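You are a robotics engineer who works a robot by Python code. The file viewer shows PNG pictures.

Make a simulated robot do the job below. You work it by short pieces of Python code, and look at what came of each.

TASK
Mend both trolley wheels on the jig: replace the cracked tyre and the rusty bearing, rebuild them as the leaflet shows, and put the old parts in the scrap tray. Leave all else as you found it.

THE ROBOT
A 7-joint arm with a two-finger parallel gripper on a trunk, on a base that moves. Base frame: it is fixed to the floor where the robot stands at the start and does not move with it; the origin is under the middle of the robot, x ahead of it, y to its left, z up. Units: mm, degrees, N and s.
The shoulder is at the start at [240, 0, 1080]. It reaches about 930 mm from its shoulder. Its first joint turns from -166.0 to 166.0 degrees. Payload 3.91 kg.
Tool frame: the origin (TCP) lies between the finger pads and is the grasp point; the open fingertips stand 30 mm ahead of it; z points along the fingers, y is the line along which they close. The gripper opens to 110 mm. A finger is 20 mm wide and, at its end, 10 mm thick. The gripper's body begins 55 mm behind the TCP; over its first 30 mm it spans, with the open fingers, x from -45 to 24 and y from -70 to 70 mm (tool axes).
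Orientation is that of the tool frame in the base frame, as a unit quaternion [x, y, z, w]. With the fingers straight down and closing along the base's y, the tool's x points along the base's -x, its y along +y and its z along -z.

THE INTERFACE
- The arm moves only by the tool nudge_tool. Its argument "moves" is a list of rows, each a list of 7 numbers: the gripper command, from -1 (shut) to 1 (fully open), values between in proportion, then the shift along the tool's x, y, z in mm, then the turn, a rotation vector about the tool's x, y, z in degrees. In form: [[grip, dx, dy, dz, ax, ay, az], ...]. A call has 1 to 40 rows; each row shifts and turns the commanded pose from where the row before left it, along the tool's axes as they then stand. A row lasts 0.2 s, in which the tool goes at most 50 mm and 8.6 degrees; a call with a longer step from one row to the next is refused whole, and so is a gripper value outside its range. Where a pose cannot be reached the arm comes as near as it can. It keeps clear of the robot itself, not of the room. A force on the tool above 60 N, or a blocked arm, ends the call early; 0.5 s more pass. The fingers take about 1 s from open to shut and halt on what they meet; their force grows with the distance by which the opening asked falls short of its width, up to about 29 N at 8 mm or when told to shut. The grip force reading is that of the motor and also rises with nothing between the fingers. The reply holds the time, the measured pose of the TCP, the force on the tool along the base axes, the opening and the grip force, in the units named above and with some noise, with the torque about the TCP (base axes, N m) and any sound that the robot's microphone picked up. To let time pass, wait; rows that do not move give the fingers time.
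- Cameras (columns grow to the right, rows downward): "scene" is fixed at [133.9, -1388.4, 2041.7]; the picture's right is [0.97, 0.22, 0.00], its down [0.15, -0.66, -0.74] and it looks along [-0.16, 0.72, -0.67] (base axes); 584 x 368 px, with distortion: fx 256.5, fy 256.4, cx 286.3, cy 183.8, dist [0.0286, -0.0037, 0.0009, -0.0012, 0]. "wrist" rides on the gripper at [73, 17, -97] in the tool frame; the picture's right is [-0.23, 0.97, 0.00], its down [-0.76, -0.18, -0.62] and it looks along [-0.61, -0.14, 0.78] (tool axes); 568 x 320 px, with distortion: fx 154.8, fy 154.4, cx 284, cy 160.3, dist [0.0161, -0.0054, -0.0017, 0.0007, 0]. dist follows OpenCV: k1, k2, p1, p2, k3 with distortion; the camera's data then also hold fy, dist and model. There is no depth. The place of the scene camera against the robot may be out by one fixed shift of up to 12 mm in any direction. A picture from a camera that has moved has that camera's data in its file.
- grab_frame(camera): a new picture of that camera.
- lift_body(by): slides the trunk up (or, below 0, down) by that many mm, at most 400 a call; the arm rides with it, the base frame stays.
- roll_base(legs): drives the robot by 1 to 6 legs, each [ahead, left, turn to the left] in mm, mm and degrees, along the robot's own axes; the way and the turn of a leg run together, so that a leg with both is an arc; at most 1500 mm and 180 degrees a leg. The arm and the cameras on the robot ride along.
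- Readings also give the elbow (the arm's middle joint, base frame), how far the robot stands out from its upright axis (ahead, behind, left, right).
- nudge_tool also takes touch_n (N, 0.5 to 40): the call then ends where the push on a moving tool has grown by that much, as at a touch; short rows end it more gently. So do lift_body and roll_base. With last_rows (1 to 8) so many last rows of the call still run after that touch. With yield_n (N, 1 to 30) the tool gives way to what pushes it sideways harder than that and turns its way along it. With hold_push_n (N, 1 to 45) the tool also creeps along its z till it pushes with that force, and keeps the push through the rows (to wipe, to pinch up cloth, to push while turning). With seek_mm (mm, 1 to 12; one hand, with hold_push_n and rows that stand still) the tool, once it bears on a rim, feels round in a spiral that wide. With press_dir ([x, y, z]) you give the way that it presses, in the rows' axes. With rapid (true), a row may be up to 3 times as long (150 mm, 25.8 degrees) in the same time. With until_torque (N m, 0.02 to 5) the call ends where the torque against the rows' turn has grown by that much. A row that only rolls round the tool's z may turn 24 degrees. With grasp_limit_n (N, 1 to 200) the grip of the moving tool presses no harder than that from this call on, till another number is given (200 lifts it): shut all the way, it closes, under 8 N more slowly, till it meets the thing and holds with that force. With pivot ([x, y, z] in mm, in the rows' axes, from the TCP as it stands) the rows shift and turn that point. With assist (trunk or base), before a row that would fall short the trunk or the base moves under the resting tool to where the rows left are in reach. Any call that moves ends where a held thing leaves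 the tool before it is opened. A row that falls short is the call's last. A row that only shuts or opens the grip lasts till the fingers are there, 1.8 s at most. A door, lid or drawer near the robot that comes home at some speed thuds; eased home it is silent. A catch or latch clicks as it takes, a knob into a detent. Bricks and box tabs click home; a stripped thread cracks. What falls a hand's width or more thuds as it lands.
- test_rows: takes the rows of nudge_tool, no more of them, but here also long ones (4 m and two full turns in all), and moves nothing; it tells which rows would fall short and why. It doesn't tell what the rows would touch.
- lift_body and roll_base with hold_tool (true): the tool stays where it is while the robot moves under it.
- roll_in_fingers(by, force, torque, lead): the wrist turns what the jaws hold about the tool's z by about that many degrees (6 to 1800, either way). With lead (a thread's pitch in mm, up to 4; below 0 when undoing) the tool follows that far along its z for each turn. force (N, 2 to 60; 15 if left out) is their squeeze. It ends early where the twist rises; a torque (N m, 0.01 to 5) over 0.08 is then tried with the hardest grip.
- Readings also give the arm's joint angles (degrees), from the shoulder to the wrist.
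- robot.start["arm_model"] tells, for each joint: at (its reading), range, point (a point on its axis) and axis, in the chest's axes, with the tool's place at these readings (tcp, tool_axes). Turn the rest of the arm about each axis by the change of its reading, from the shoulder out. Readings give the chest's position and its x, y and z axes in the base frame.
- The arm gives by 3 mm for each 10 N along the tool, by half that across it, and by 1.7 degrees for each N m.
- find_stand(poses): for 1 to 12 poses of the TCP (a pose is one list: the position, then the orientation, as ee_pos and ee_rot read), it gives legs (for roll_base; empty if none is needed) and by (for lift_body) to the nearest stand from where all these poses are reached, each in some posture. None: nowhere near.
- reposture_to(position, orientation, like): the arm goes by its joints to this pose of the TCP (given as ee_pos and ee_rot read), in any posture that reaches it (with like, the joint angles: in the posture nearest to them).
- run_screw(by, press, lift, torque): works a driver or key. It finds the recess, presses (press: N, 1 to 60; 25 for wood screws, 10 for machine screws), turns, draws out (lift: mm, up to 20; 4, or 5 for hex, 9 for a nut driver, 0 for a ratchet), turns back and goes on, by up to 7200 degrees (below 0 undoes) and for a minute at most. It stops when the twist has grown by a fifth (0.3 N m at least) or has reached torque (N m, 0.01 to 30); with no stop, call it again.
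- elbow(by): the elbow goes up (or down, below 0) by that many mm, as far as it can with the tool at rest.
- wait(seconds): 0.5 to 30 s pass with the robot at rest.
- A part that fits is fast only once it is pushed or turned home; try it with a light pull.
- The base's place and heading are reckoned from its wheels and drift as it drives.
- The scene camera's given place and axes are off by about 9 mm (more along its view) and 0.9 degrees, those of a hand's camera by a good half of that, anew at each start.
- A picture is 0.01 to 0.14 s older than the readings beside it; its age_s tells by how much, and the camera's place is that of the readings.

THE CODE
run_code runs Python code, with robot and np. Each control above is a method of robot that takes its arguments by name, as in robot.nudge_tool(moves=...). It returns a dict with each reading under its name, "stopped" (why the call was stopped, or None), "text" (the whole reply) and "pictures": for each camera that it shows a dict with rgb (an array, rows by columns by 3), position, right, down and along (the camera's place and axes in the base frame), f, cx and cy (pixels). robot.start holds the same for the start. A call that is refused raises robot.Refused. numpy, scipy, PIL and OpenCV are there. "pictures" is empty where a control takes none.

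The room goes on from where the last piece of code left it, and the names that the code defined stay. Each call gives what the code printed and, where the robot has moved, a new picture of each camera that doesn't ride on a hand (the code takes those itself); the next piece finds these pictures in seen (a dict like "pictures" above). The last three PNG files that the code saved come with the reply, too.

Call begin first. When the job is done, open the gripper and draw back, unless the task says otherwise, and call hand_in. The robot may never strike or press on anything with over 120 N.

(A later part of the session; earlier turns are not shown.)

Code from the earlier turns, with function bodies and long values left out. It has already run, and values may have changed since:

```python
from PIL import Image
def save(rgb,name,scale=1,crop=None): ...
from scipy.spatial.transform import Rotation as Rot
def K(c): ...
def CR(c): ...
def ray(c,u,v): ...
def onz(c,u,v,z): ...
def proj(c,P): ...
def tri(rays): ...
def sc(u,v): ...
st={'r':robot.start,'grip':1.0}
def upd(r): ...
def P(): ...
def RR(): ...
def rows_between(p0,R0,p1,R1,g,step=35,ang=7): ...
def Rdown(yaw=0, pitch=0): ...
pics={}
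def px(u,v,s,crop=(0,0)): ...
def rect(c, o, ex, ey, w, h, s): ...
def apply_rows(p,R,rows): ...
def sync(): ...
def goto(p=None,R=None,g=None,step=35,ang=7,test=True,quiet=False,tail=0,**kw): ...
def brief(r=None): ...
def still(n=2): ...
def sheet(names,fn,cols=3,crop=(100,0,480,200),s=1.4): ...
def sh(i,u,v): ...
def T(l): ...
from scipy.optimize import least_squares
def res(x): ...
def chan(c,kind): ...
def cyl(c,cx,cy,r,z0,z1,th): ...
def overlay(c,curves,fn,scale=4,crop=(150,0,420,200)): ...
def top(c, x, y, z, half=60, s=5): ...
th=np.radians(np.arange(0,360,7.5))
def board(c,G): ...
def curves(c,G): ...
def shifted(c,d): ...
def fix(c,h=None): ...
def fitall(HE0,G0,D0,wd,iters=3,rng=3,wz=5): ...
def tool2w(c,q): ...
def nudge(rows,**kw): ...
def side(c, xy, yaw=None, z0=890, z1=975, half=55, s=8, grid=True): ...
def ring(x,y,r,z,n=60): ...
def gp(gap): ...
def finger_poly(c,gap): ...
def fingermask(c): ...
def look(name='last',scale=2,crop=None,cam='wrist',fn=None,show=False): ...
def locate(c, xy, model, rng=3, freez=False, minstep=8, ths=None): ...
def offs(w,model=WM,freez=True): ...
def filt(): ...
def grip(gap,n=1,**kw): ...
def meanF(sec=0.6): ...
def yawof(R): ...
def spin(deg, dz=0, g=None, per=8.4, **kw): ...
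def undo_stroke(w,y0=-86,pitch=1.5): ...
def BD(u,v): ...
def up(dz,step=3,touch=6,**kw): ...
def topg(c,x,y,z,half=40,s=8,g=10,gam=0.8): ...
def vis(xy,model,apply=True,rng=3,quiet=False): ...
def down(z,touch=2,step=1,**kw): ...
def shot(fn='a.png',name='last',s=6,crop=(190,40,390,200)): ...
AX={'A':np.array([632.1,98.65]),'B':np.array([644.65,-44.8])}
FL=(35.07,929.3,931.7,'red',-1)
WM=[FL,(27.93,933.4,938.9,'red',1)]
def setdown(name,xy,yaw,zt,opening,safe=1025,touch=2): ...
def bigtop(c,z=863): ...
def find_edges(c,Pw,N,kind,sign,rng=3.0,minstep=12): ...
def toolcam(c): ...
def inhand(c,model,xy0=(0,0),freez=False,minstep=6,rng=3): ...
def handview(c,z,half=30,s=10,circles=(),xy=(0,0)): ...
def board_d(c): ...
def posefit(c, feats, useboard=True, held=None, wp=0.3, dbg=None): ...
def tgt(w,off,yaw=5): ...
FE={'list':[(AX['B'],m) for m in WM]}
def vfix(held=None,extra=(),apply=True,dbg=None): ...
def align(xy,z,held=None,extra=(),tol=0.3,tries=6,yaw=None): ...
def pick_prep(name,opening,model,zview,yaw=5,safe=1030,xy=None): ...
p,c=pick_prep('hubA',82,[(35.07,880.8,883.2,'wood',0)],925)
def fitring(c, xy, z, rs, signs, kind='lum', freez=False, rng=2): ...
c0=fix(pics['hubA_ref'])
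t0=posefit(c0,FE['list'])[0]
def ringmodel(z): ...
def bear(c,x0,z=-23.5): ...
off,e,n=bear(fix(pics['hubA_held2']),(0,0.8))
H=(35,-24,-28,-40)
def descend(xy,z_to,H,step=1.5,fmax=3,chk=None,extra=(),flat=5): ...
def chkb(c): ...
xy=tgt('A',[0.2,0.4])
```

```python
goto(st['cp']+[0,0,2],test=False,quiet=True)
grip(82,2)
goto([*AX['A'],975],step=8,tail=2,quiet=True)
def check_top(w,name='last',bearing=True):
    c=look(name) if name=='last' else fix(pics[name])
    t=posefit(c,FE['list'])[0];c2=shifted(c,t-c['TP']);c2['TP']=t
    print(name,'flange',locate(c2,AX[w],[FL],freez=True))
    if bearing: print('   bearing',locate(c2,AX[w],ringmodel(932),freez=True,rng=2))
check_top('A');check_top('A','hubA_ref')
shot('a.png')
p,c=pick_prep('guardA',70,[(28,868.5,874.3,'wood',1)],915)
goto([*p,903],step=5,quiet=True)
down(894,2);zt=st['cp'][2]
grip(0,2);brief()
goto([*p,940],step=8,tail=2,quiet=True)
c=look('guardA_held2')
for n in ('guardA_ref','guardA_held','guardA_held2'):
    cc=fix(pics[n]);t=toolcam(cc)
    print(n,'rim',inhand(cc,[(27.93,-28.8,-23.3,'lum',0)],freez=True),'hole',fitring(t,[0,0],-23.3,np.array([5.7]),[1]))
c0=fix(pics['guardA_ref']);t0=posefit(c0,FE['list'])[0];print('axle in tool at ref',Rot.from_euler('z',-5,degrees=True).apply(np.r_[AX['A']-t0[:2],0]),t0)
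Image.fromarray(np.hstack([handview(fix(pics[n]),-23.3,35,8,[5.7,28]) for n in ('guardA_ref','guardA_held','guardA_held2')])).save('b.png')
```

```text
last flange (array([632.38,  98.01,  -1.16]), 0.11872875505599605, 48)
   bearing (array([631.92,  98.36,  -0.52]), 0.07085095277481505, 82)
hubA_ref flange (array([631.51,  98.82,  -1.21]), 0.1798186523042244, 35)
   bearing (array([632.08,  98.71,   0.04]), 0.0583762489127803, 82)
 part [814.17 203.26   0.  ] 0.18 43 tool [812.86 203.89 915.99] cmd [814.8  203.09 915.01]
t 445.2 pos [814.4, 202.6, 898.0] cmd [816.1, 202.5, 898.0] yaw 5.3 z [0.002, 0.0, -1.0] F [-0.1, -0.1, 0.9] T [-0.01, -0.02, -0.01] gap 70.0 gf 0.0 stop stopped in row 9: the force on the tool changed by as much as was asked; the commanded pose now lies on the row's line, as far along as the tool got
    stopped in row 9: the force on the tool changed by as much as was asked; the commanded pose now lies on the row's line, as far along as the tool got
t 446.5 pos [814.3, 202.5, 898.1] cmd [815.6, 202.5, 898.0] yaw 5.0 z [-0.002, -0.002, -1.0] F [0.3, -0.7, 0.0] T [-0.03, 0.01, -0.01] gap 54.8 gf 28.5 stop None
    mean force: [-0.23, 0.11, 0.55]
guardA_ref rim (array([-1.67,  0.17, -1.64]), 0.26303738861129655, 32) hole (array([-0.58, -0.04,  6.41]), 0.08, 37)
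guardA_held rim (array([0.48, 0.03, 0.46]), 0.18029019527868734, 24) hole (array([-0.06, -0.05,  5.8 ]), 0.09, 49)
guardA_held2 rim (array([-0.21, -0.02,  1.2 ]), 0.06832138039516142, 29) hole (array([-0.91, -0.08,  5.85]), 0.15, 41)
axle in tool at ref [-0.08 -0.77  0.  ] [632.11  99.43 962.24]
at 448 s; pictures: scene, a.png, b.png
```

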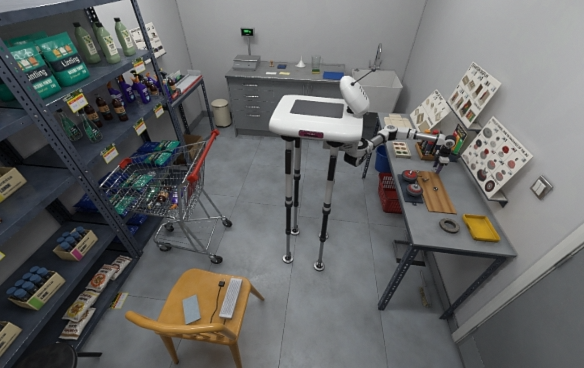

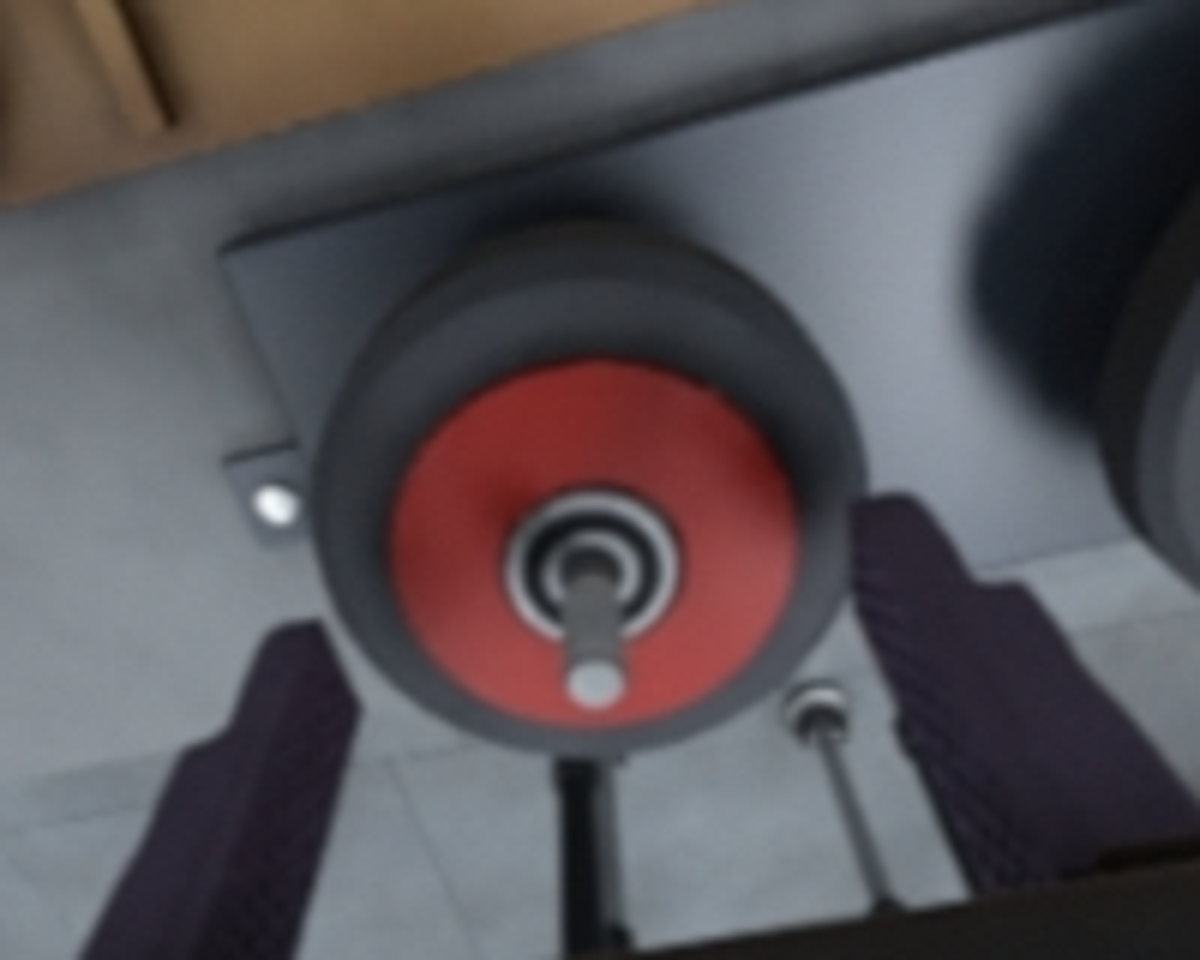

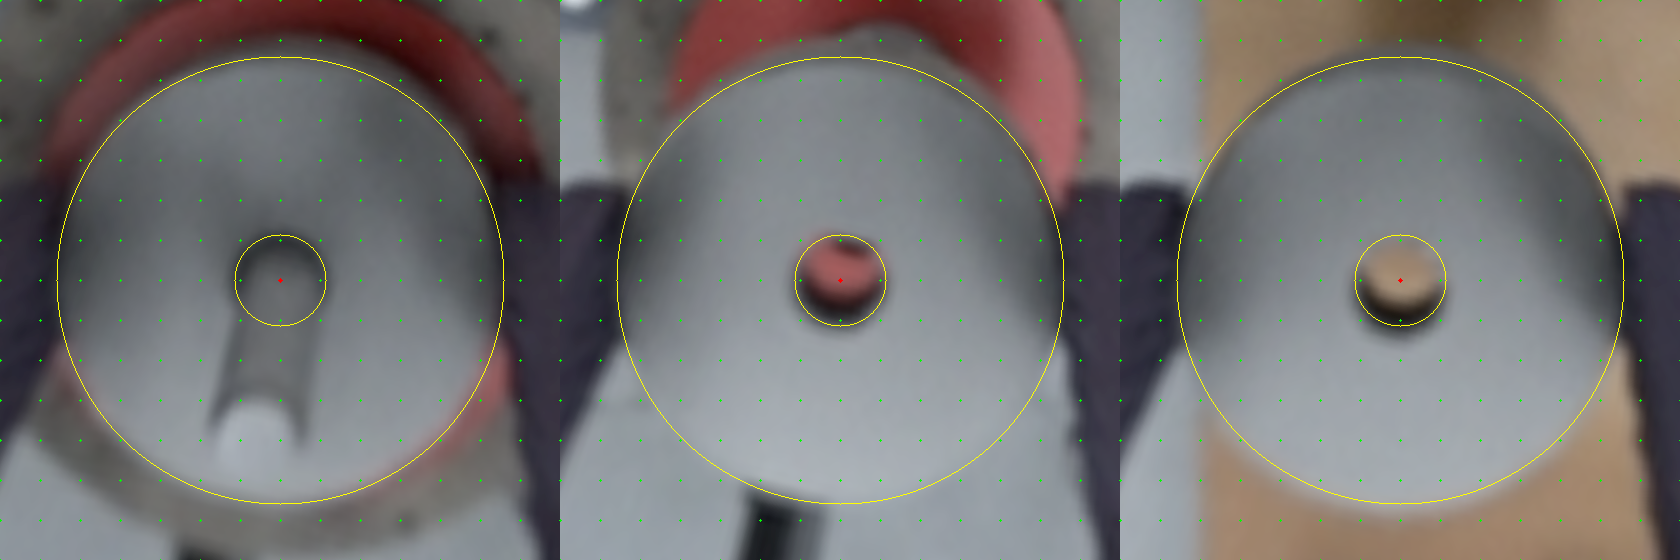

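```python
goto([*p,1025],step=20,quiet=True)
xy=tgt('A',[-0.55,-0.05]);H=(28,-23,-30)
goto([*xy,1025],Rdown(5),step=25,quiet=True)
align(xy,998,H,yaw=5)
r=descend(xy,986,H);print(r)
if r=='done':
    r=descend(xy,968,H,step=3);print(r)
    if r=='done': print(descend(xy,957,H))
shot('a.png');
```

```text
true [ 634.1    98.58 1001.22] cmd [ 632.72   98.67 1001.85] 0.13 [35, 31, 55]
  true [631.96  99.1  998.19] cmd [632.64  98.74 998.  ] 0.14 [35, 32, 53]
  true [633.07  99.32 999.58] cmd [ 632.64   98.75 1000.  ] 0.14 [35, 32, 54]
  true [632.1   97.93 997.32] cmd [632.64  98.75 998.  ] 0.18 [35, 32, 53]
  true [ 633.12   99.28 1000.5 ] cmd [ 632.64   98.75 1000.  ] 0.15 [35, 30, 54]
  true [632.91  99.2  998.24] cmd [632.64  98.75 998.  ] 0.14 [35, 32, 53]
  true [631.8   99.13 999.24] cmd [ 632.64   98.75 1000.  ] 0.17 [35, 32, 53]
z 997.7 err [ 1.03 -0.87] tz 998.2 F [ 0.1  -0.15 -0.15] 
z 996.2 err [-0.25 -0.  ] tz 997.0 F [ 0.03 -0.13 -0.32] 
z 994.7 err [-0.14 -0.18] tz 996.0 F [-0.22 -0.08 -0.36] 
z 993.2 err [-0.18 -0.05] tz 994.8 F [-0.09  0.23 -0.28] 
z 991.7 err [0.22 0.07] tz 993.4 F [ 0.29 -0.06 -0.08] 
z 990.2 err [0.34 0.16] tz 991.9 F [-0.47  0.12 -0.13] 
z 988.7 err [0.34 0.07] tz 989.9 F [ 0.42  0.14 -0.04] 
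z 987.2 err [0.36 0.13] tz 988.4 F [ 0.08  0.13 -0.02] 
z 986.0 err [0.35 0.18] tz 986.7 F [-0.26 -0.21 -0.47] 
done
z 983.0 err [-0.11  0.07] tz 983.9 F [ 0.16 -0.12 -0.37] 
z 980.0 err [ 0.04 -0.7 ] tz 980.9 F [-0.15  0.74 -0.21] 
z 977.0 err [-0.26  0.17] tz 977.8 F [ 0.24 -0.19 -0.29] 
z 974.0 err [-0.1   0.15] tz 974.7 F [ 0.07  0.14 -0.14] 
z 971.0 err [-0.08  0.25] tz 972.2 F [-0.13  0.49 -0.29] 
z 968.0 err [-0.77 -0.13] tz 968.9 F [ 0.03  0.12 -0.34] 
done
z 966.5 err [-0.62 -0.12] tz 967.9 F [-0.01  0.32  0.02] 
z 965.0 err [-0.65 -0.01] tz 966.4 F [-0.3  -0.26 -0.13] 
z 963.5 err [0.28 0.31] tz 964.4 F [-0.01 -0.09  0.03] 
z 962.0 err [-0.64  0.11] tz 963.3 F [ 0.1   0.07 -0.21] 
z 960.5 err [-0.01 -0.81] tz 961.9 F [0.1  0.3  0.63] 
z 959.0 err [-0.05 -0.8 ] tz 961.9 F [0.43 0.18 2.78] 
z 957.5 err [ 0.28 -0.74] tz 961.9 F [-2.54 -0.17  7.5 ] 
force
at 480 s; pictures: scene, a.png
```

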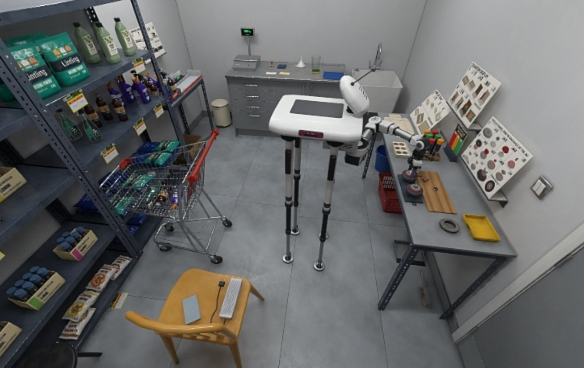

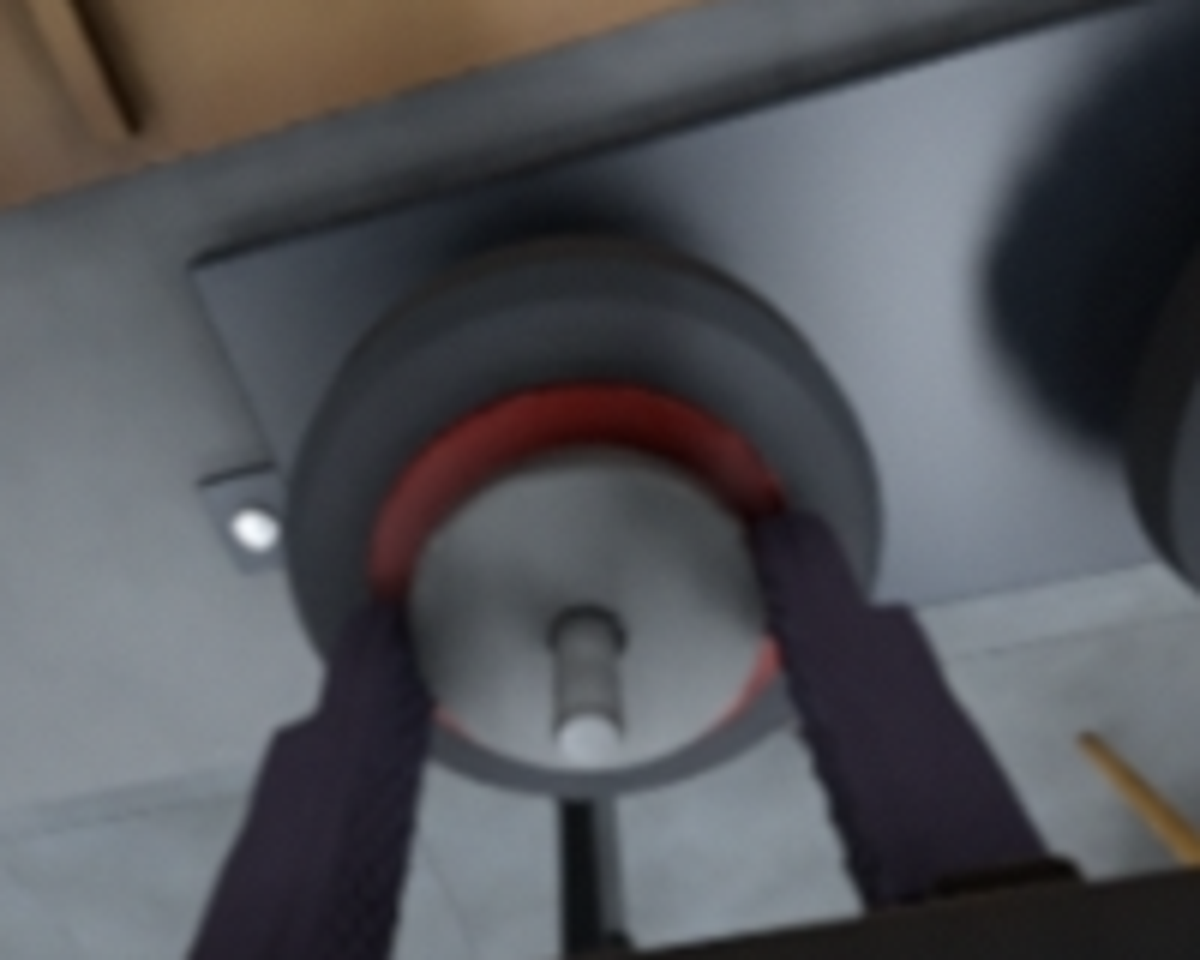

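```python
goto(st['cp']+[0,0,3],test=False,quiet=True)
grip(70,2)
goto([*AX['A'],975],step=8,tail=2,quiet=True);vfix()
p,c=pick_prep('washA',36,[(13,876.5,879,'wood',1)],920,safe=1015)
goto([*p,905],step=4,tail=1,quiet=True)
grip(0,2);brief()
goto([*p,935],step=8,tail=2,quiet=True)
c=look('washA_held2')
for n in ('washA_ref','washA_held','washA_held2'):
    cc=fix(pics[n]);t=toolcam(cc)
    print(n,'rim',inhand(cc,[(13,-29.5,-27,'lum',0)]),'hole',fitring(t,[0,0],-27,np.array([5.7]),[0]))
Image.fromarray(np.hstack([handview(fix(pics[n]),-27,20,14,[5.7,13]) for n in ('washA_ref','washA_held','washA_held2')])).save('b.png')
```

```text
true [632.34  98.57 976.7 ] cmd [632.1   98.65 975.04] 0.14 [34, 29, 51]
 part [714.89 209.86  -0.  ] 0.25 46 tool [716.15 210.57 919.29] cmd [714.81 209.51 919.97]
t 487.8 pos [712.5, 209.6, 904.3] cmd [713.5, 208.8, 905.0] yaw 5.0 z [0.0, -0.002, -1.0] F [0.4, -0.7, 0.0] T [-0.02, 0.0, 0.0] gap 24.8 gf 29.3 stop None
    mean force: [-0.14, -0.01, -0.19]
washA_ref rim (array([-1.22,  0.32, -0.  ]), 0.5973029360889367, 21) hole (array([-0.53, -0.12,  5.7 ]), 0.11, 33)
washA_held rim (array([-0.83,  0.43, -0.  ]), 0.25241975544126655, 24) hole (array([-1.1 , -0.09,  5.26]), 0.3, 43)
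washA_held2 rim (array([-0.47,  2.14, -0.  ]), 0.5831832429567213, 18) hole (array([ 0.46, -0.29,  5.38]), 0.42, 47)
at 489 s; pictures: scene, b.png
```

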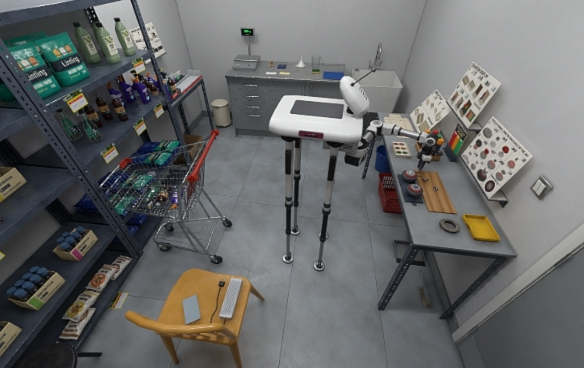

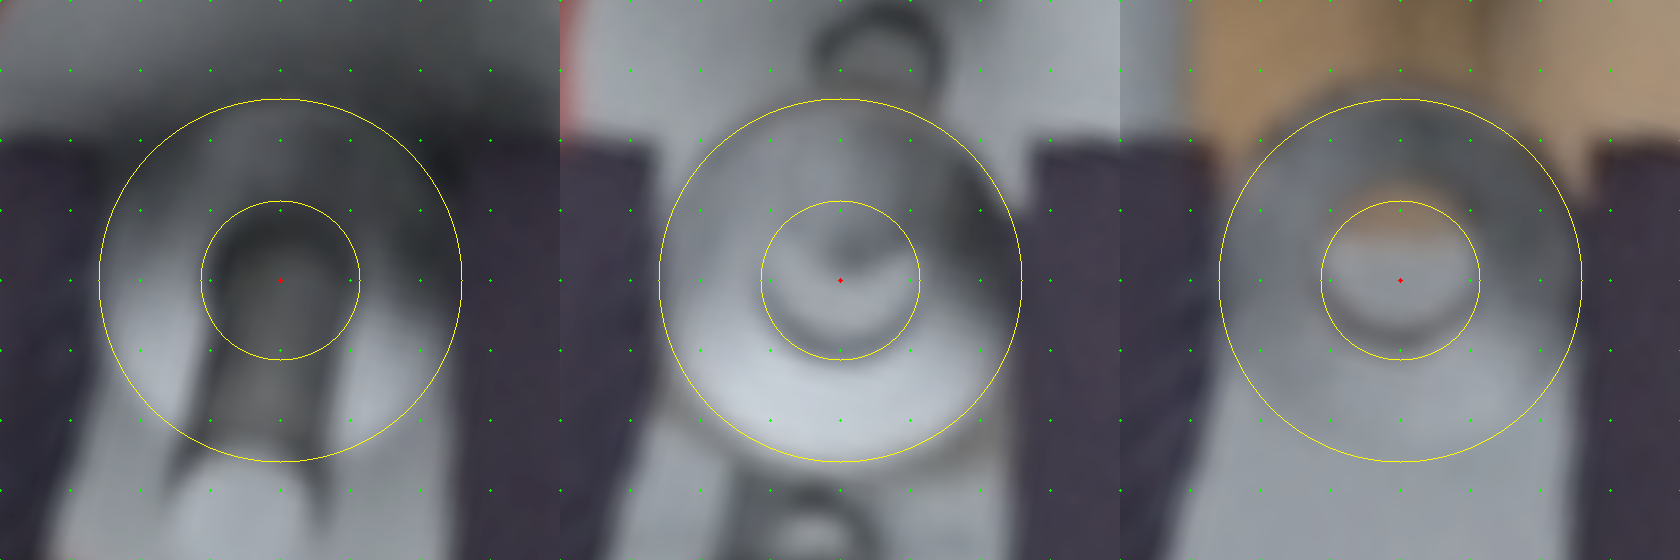

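```python
goto([*p,960],step=15,quiet=True)
goto([*BD(20,-60),960],Rdown(5),step=30,tail=2,quiet=True)
c=look('washA_held3')
print(inhand(c,[(13,-28.5,-25.7,'wood',1)],(1.5,0),freez=True),inhand(c,[(13,-28.5,-25.7,'wood',1)],(1.5,0)),fitring(toolcam(c),[1.5,0],-25.7,np.array([5.7]),[-1],'wood'))
Image.fromarray(np.hstack([handview(c,-25.7,20,14,[5.7,13],(1.7,0)),handview(c,-28.5,20,14,[5.7,13],(1.7,0))])).save('b.png')
```

```text
(array([-2.71,  0.86, -5.82]), 0.06517120985225128, 25) (array([ 0.64,  0.8 , -0.  ]), 0.4457929391388966, 26) (array([ 1.75, -0.05,  5.16]), 0.09, 49)
at 492 s; pictures: scene, b.png
```

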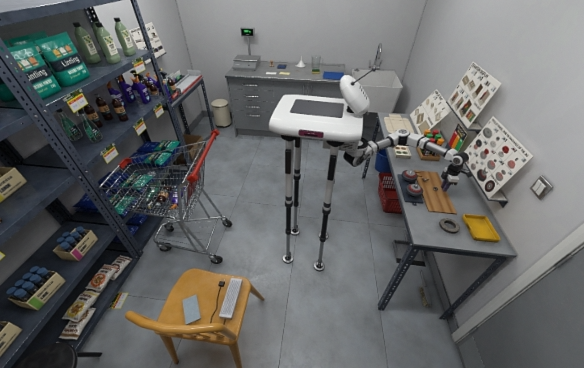

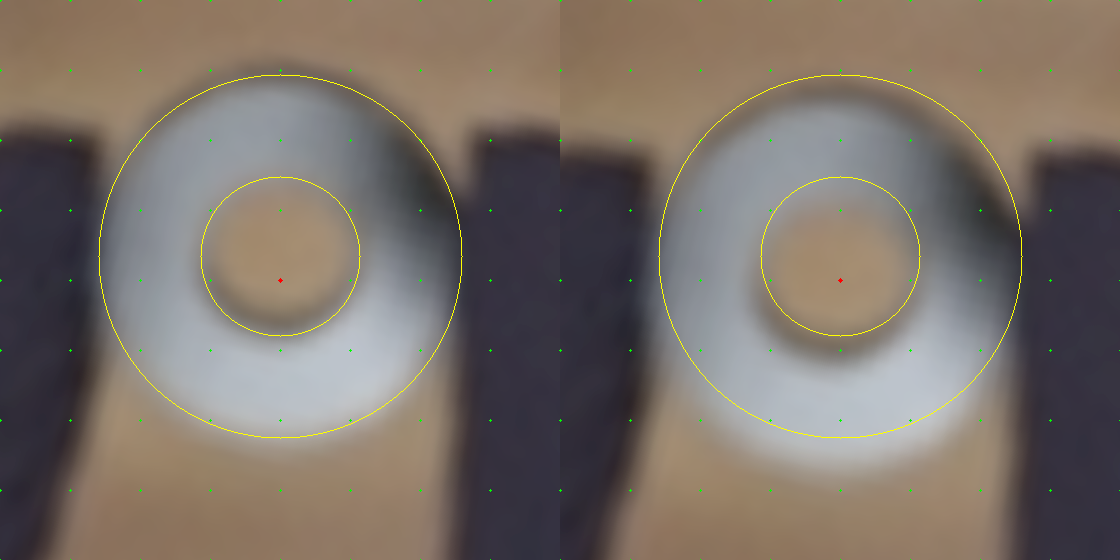

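```python
goto([*st['cp'][:2],1020],step=25,quiet=True)
xy=tgt('A',[1.3,0]);H=(13,-25,-30)
goto([*xy,1020],Rdown(5),step=25,quiet=True)
align(xy,999,H,yaw=5,tries=1,extra=[(AX['A'],FL)])
r=descend(xy,987,H,fmax=1.5,flat=3);print(r)
if r=='done':
    r=descend(xy,973,H,step=3,fmax=2,flat=3);print(r)
    if r=='done': print(descend(xy,966,H,fmax=1.5))
shot('a.png');
```

```text
true [ 632.84   98.24 1002.51] cmd [ 630.92   98.49 1002.94] 0.2 [35, 32, 29, 54]
  true [630.56  98.63 999.66] cmd [630.79  98.53 999.  ] 0.22 [35, 33, 29, 52]
z 998.2 err [-0.21 -0.24] tz 998.3 F [ 0.09 -0.18 -0.32] 
z 996.7 err [-0.22 -0.07] tz 996.2 F [-0.25  0.06 -0.38] 
z 995.2 err [-0.23 -0.19] tz 995.2 F [-0.08 -0.05 -0.08] 
z 993.7 err [-0.29 -0.27] tz 993.8 F [0.05 0.32 0.42] 
z 992.2 err [-0.27  0.04] tz 992.4 F [-0.57  0.33  0.  ] 
z 990.7 err [-0.29 -0.06] tz 990.3 F [ 0.01 -0.42  0.04] 
z 989.2 err [-0.19 -0.59] tz 988.9 F [-0.13  0.31 -0.11] 
z 987.7 err [-0.03 -0.44] tz 987.2 F [-0.16  0.29  0.21] 
z 987.0 err [-0.21  0.46] tz 986.4 F [ 0.62 -0.56  0.33] 
done
z 984.0 err [-0.21  0.48] tz 984.3 F [-0.01  0.17 -0.06] 
z 981.0 err [-0.17  0.46] tz 980.7 F [-0.33  0.23 -0.23] 
z 978.0 err [ 0.01 -0.51] tz 977.6 F [-0.18  0.35 -0.38] 
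z 975.0 err [-0.06  0.01] tz 974.5 F [ 0.16 -0.16 -0.35] 
z 973.0 err [-0.15 -0.08] tz 972.5 F [-0.24 -0.06 -0.03] 
done
z 971.5 err [0.02 0.15] tz 971.2 F [-0.03 -0.24 -0.52] 
z 970.0 err [-0.07  0.14] tz 970.0 F [ 0.36 -0.26  0.11] 
z 968.5 err [0.4  0.04] tz 969.6 F [-1.13 -0.06  4.68] 
force
at 515 s; pictures: scene, a.png
```

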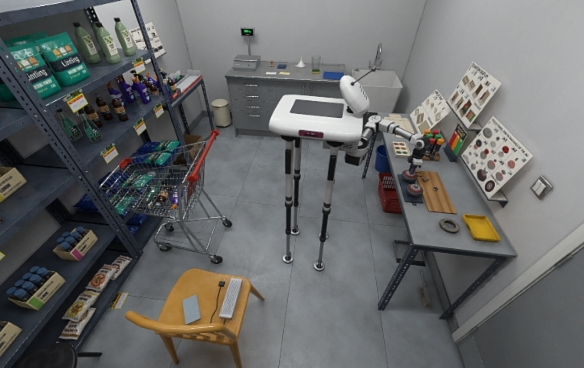

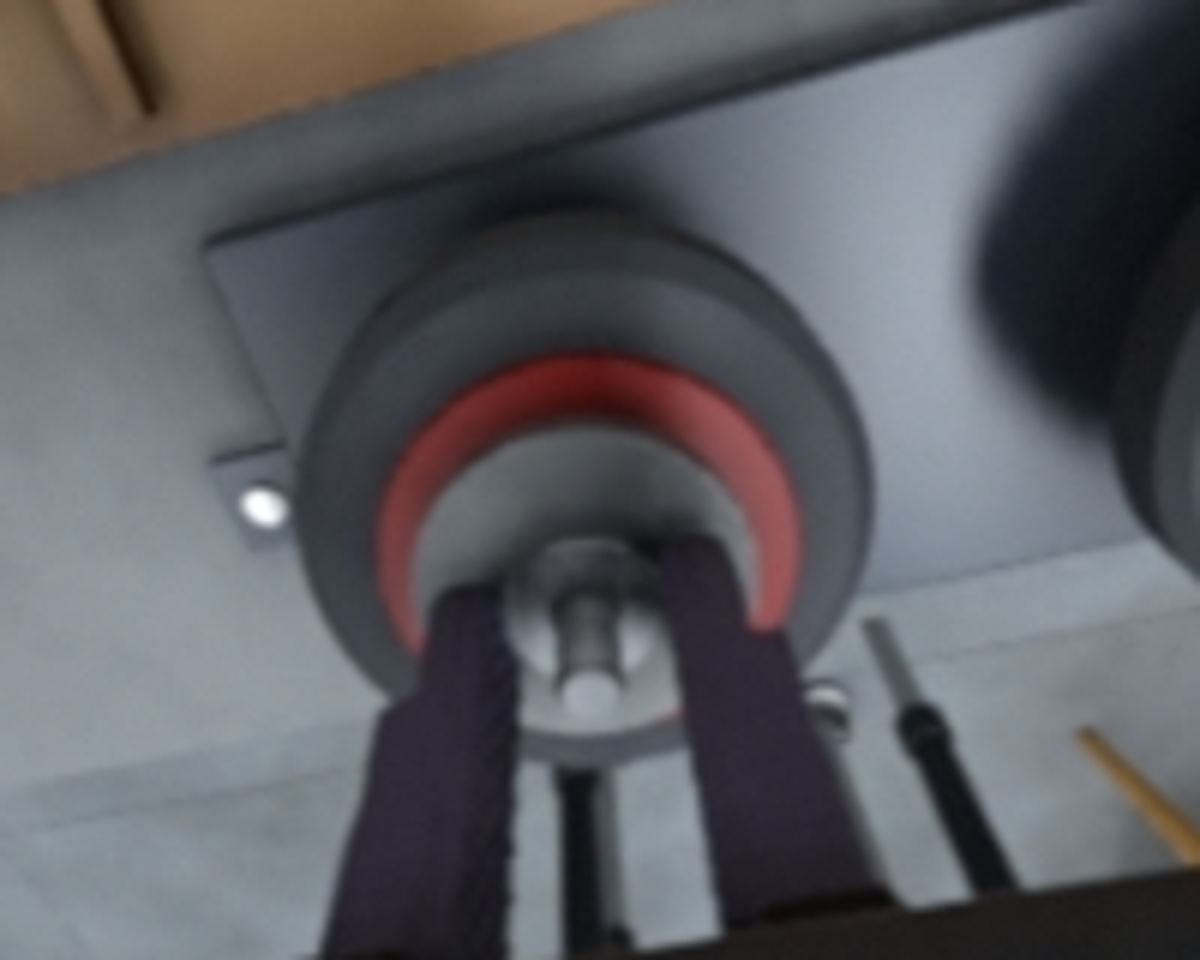

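```python
goto(st['cp']+[0,0,1.5],test=False,quiet=True)
grip(40,2)
goto([*AX['A'],978],step=8,tail=2,quiet=True);vfix();shot('c.png','A_washer')
xy=np.array([745.5,121.8])
goto([*AX['A'],1020],quiet=True);goto([*xy,1020],Rdown(5),g=gp(40),quiet=True)
goto([*xy,905],step=20,tail=2,quiet=True)
c=look('nutA_pre');t=posefit(c,[]);print(t,c['TP'],st['cp'])
ims=[topg(c,*xy,z,30,9,5) for z in (880,893)]
print(fitring(c,xy,880,np.array([5.5,9.6]),[1,-1]))
Image.fromarray(np.hstack(ims)).save('a.png')
```

```text
true [632.38  98.73 977.65] cmd [632.09  98.66 978.  ] 0.16 [34, 28, 52]
(array([746.47, 119.44, 906.07]), 0.10839169547076097, [67]) [746.08 120.26 905.43] [745.5  121.76 905.  ]
(array([745.8 , 121.69,   5.49,  10.04]), 0.08, 96)
at 520 s; pictures: scene, c.png, a.png
```

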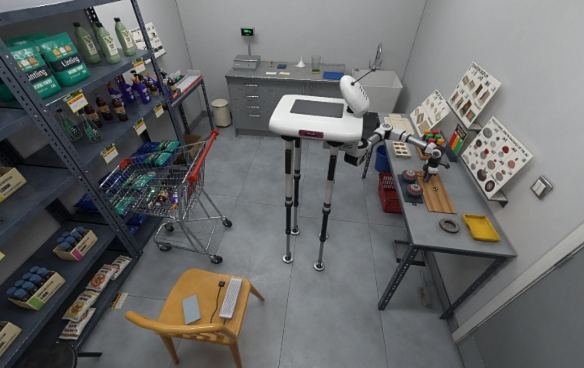

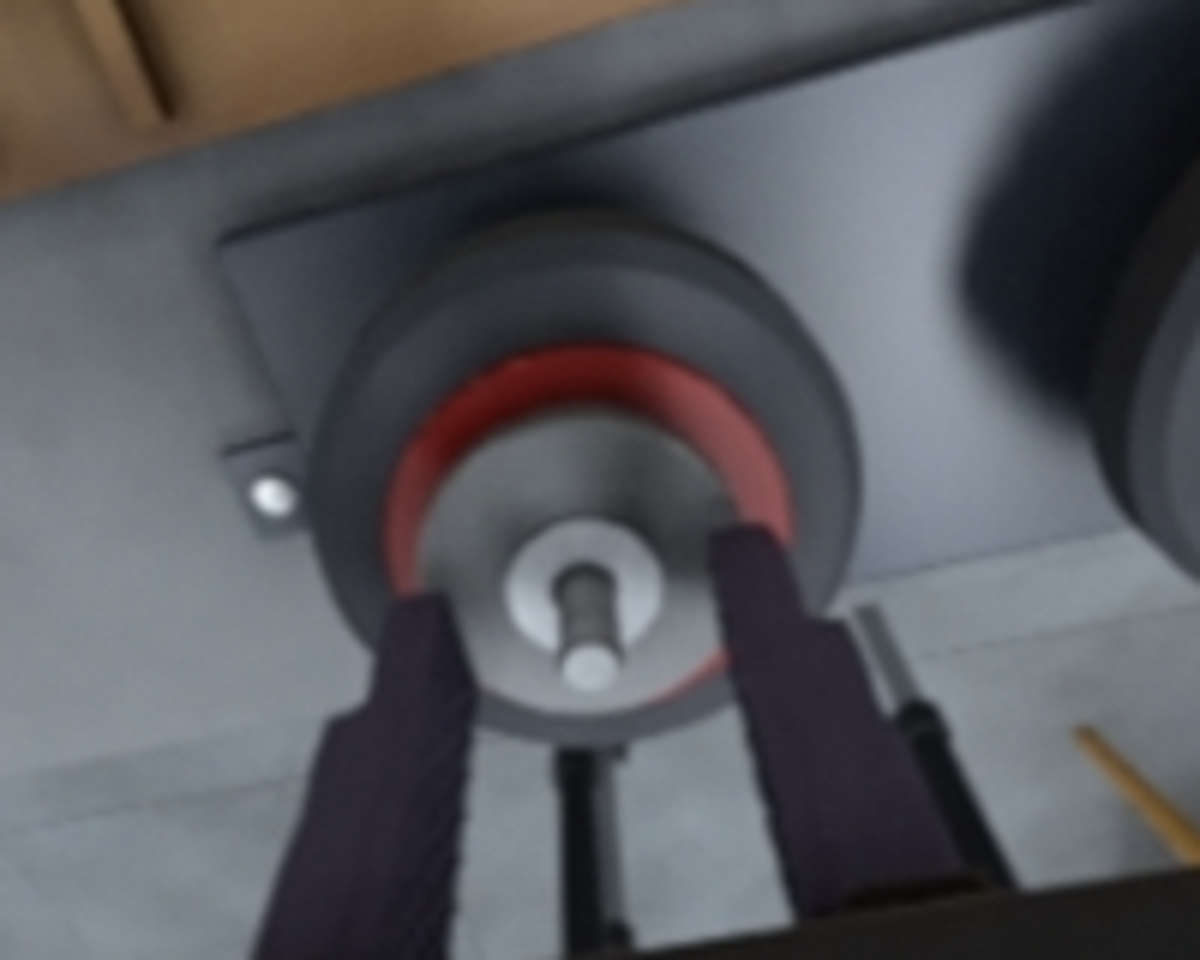

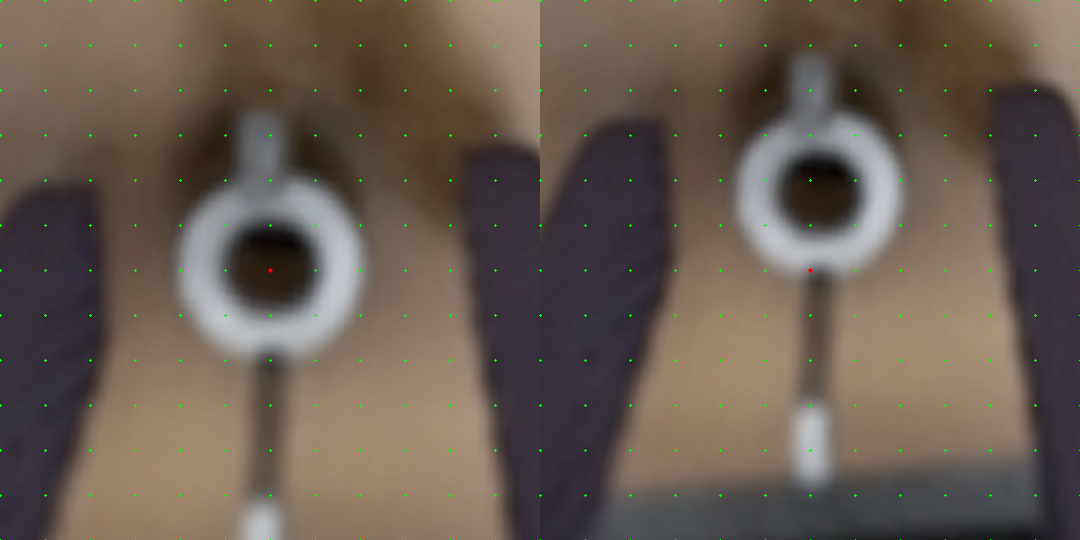

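```python
p=st['cp'][:2]+[-0.3,1.4]
goto([*p,899.5],Rdown(2),step=3,tail=2,quiet=True)
c=look();print(posefit(c,[]),fitring(c,xy,880,np.array([5.5,10]),[1,-1]),c['TP'])
grip(0,2);brief()
c=look('nutA_g')
goto([*p,930],step=8,tail=2,quiet=True)
c=look('nutA_held2')
for n in ('nutA_g','nutA_held2'):
    print(fitring(toolcam(fix(pics[n])),[0,0],-19.7,np.array([5.5,10]),[1,-1]))
Image.fromarray(np.hstack([handview(fix(pics[n]),-19.7,28,10,[5.5,10]) for n in ('nutA_g','nutA_held2')])).save('b.png')
```

```text
(array([746.03, 122.63, 899.58]), 0.11456387019114656, [66]) (array([744.59, 121.45,   5.49,  10.13]), 0.07, 95) [745.35 122.45 900.74]
t 522.3 pos [744.8, 122.2, 900.7] cmd [745.2, 123.1, 899.5] yaw 1.9 z [0.0, -0.002, -1.0] F [0.6, -0.2, 0.1] T [-0.02, -0.03, -0.05] gap 19.9 gf 28.6 stop None
    mean force: [0.16, -0.22, 0.22]
(array([-0.19, -0.23,  5.55,  9.99]), 0.12, 66)
(array([-0.02, -0.19,  5.9 ,  9.77]), 0.13, 52)
at 524 s; pictures: scene, b.png
```

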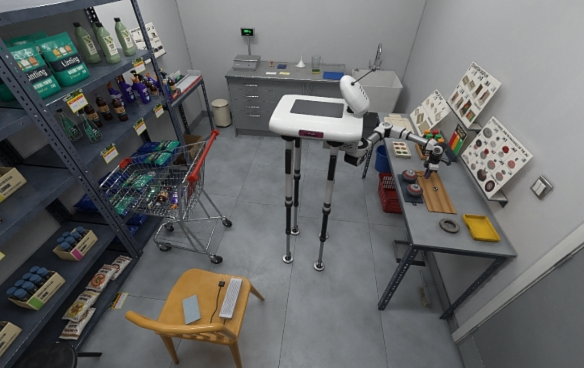

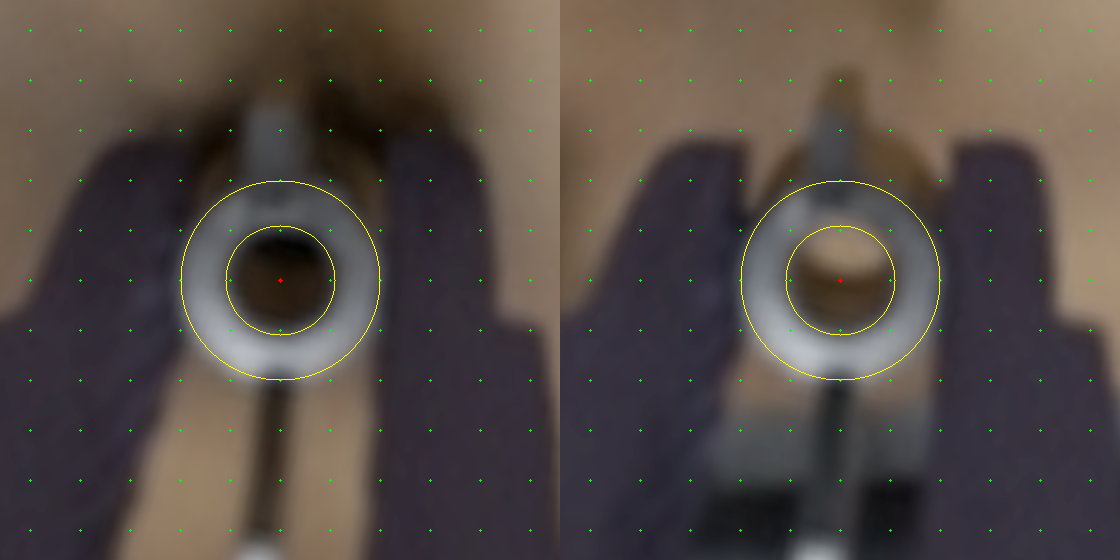

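```python
goto([*p,1022],step=20,quiet=True)
xy=tgt('A',[-0.15,-0.1]);H=(12,-18,-32)
goto([*xy,1022],Rdown(5),step=25,quiet=True)
align(xy,1002,H,yaw=5,tries=1)
r=descend(xy,972,H,fmax=2,flat=4);print(r)
shot('a.png');
```

```text
true [ 631.76   99.01 1004.53] cmd [ 632.19   98.8  1005.91] 0.15 [36, 31, 53]
  true [ 633.05   98.35 1002.72] cmd [ 632.24   98.76 1002.  ] 0.16 [35, 30, 54]
z 1001.2 err [-0.33  0.46] tz 1001.2 F [ 0.04  0.03 -0.6 ] 
z 999.7 err [-0.16 -0.6 ] tz 1000.0 F [ 0.09 -0.09  0.01] 
z 998.2 err [ 0.02 -0.55] tz 998.5 F [ 0.11  0.03 -0.33] 
z 996.7 err [-0.1   0.03] tz 996.9 F [ 0.    0.37 -0.22] 
z 995.2 err [-0.11 -0.07] tz 995.9 F [ 0.01  0.19 -0.16] 
z 993.7 err [-0.25  0.84] tz 994.4 F [ 0.36 -0.21 -0.17] 
z 992.2 err [0.12 0.27] tz 993.0 F [ 1.09 -1.41 -0.12] 
z 990.7 err [ 0.05 -0.05] tz 991.2 F [ 0.34 -0.17  0.31] 
z 989.2 err [-0.08 -0.02] tz 990.0 F [ 0.2  -0.05 -0.57] 
z 987.7 err [0.11 0.02] tz 988.0 F [ 0.03  0.27 -0.43] 
z 986.2 err [-0.15 -0.17] tz 987.2 F [2.53 0.06 0.05] 
z 984.7 err [-0.06 -0.26] tz 984.9 F [ 0.56 -0.14 -0.36] 
z 983.2 err [-0.11 -0.13] tz 983.7 F [ 2.88 -0.33  0.07] 
z 981.7 err [ 0.06 -0.21] tz 982.5 F [ 0.87 -0.17 -0.55] 
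z 980.2 err [ 0.35 -0.16] tz 980.7 F [1.5  0.13 0.81] 
z 978.7 err [ 0.34 -0.08] tz 980.7 F [3.29 0.92 5.19] 
force
at 545 s; pictures: scene, a.png
```

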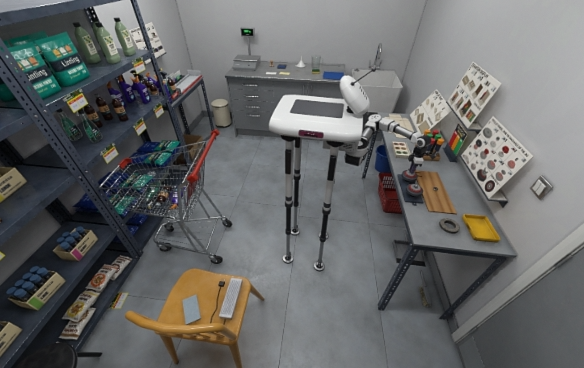

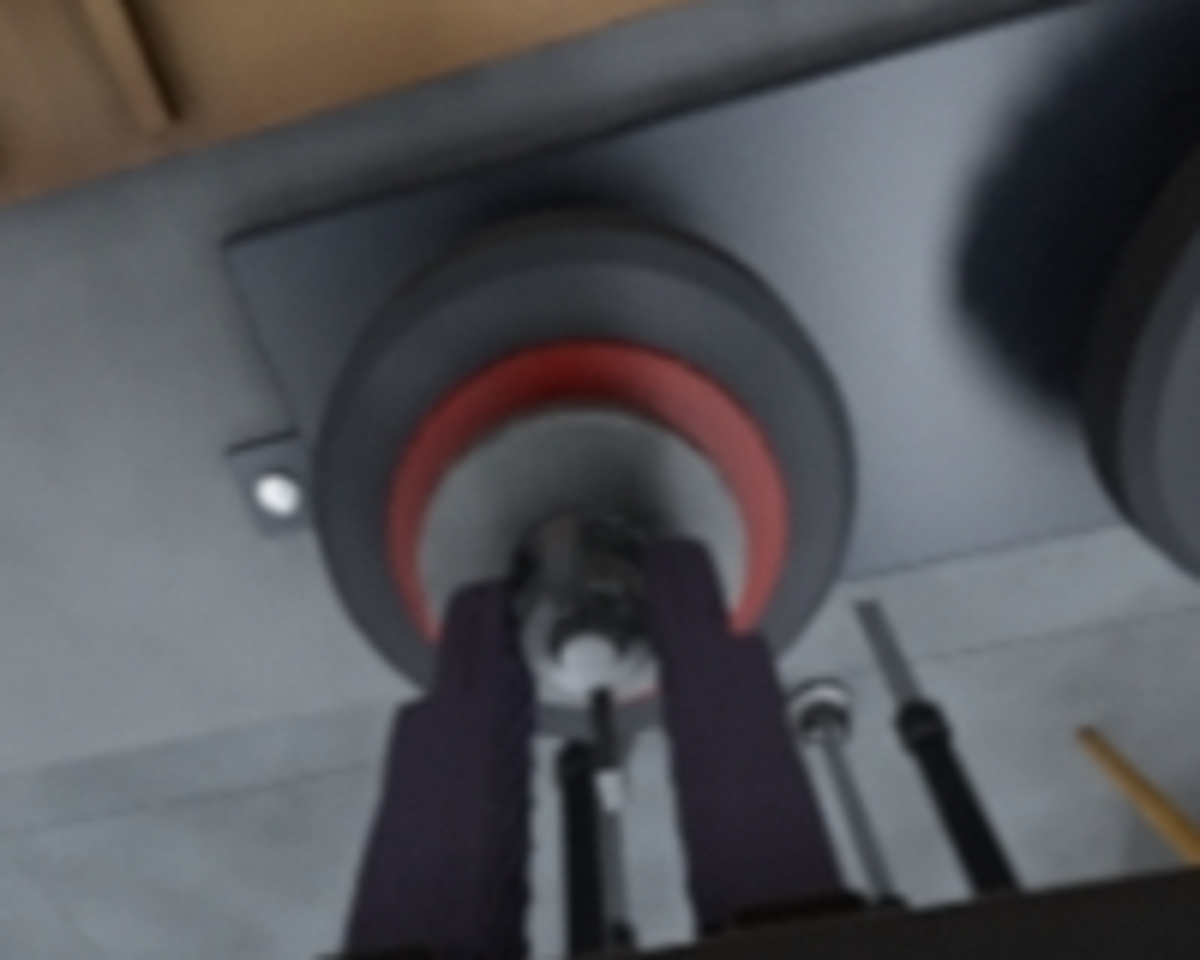

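```python
def own_feats(w,name):
    c=fix(pics[name]);t=posefit(c,FE['list'])[0];c2=shifted(c,t-c['TP']);c2['TP']=t
    out=[]
    for m in WM:
        x,e,n=locate(c2,AX[w],[m],freez=True);print(x,e,n);out.append((x[:2],(m[0],m[1]+x[2],m[2]+x[2],m[3],m[4])))
    return out
OWN={'A':own_feats('A','A_washer')}
def tz(w):
    c=look();t,e,n=posefit(c,FE['list']+OWN[w],held=(12,-18,-32));return t
spin(90);print('back',tz('A'),st['cp'],meanF(0.5),st['r']['ft_torque'])
for i in range(4):
    r=spin(-45,-0.19,until_torque=0.3);print(yawof(RR()),r['stopped'],st['r']['ft_torque'],tz('A'),st['cp'],meanF(0.5))
    if r['stopped']: break
```

```text
[633.27  97.86   1.43] 0.11078516727010868 25
[632.1   99.19  -1.46] 0.17641738595992568 24
back [625.79  88.06 978.73] [632.24  98.76 978.72] [-13.71 -26.56   1.71] [-0.51, -0.17, -0.58]
50.054311581856986 None [-0.54, 0.16, 0.03] [620.53  94.99 979.28] [632.24  98.76 978.53] [-33.49 -10.42   2.58]
5.386613837504569 None [-0.34, 0.42, 0.04] [621.42 104.29 979.04] [632.24  98.76 978.34] [-32.27  15.21   0.86]
-39.00940528207522 None [0.0, 0.52, -0.02] [628.69 110.18 979.22] [632.24  98.76 978.15] [-10.01  28.94   1.03]
-83.67722363031079 None [0.38, 0.08, 0.11] [637.66 109.47 978.58] [632.24  98.76 977.96] [19.79 25.49  0.21]
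at 556 s; pictures: scene
```

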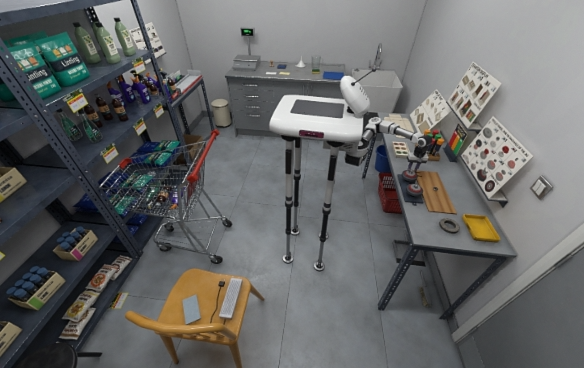

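```python
brief();print(st['r']['text'])
c=shot('a.png',s=8,crop=(210,60,370,200))
save(c['rgb'],'b.png',2.5)
```

```text
t 556.2 pos [638.8, 109.7, 978.5] cmd [632.2, 98.8, 978.0] yaw -83.7 z [-0.004, 0.017, -1.0] F [19.6, 26.0, 0.3] T [0.31, 0.3, 0.12] gap 32.0 gf 29.4 stop None
    mean force: [19.79, 25.49, 0.21]
t: 556.2
ee_pos: [638.8, 109.7, 978.5]
ee_rot: [0.745, -0.667, -0.007, -0.005]
contact_force: [19.6, 26.0, 0.3]
mean force: [19.79, 25.49, 0.21]
ft_torque: [0.31, 0.3, 0.12]
finger_gap: 32.0
grip_force: 29.4
joint angles: [-75.4, 98.0, 77.9, 119.4, 77.6, 97.3, 38.4]
elbow: [365.1, 335.8, 1137.1]
trunk travel left (down, up): [-594.0, 88.0]
robot x, y, heading: [-1.1, 0.2, 0.0]
stands out: [696.0, 340.0, 407.0, 340.0]
chest position: [141.9, 1.3, 1078.1]
chest axes: [[1.0, 0.0001, -0.0016], [-0.0001, 1.0, -0.0019], [0.0016, 0.0019, 1.0]]
at 556 s; pictures: a.png, b.png
```

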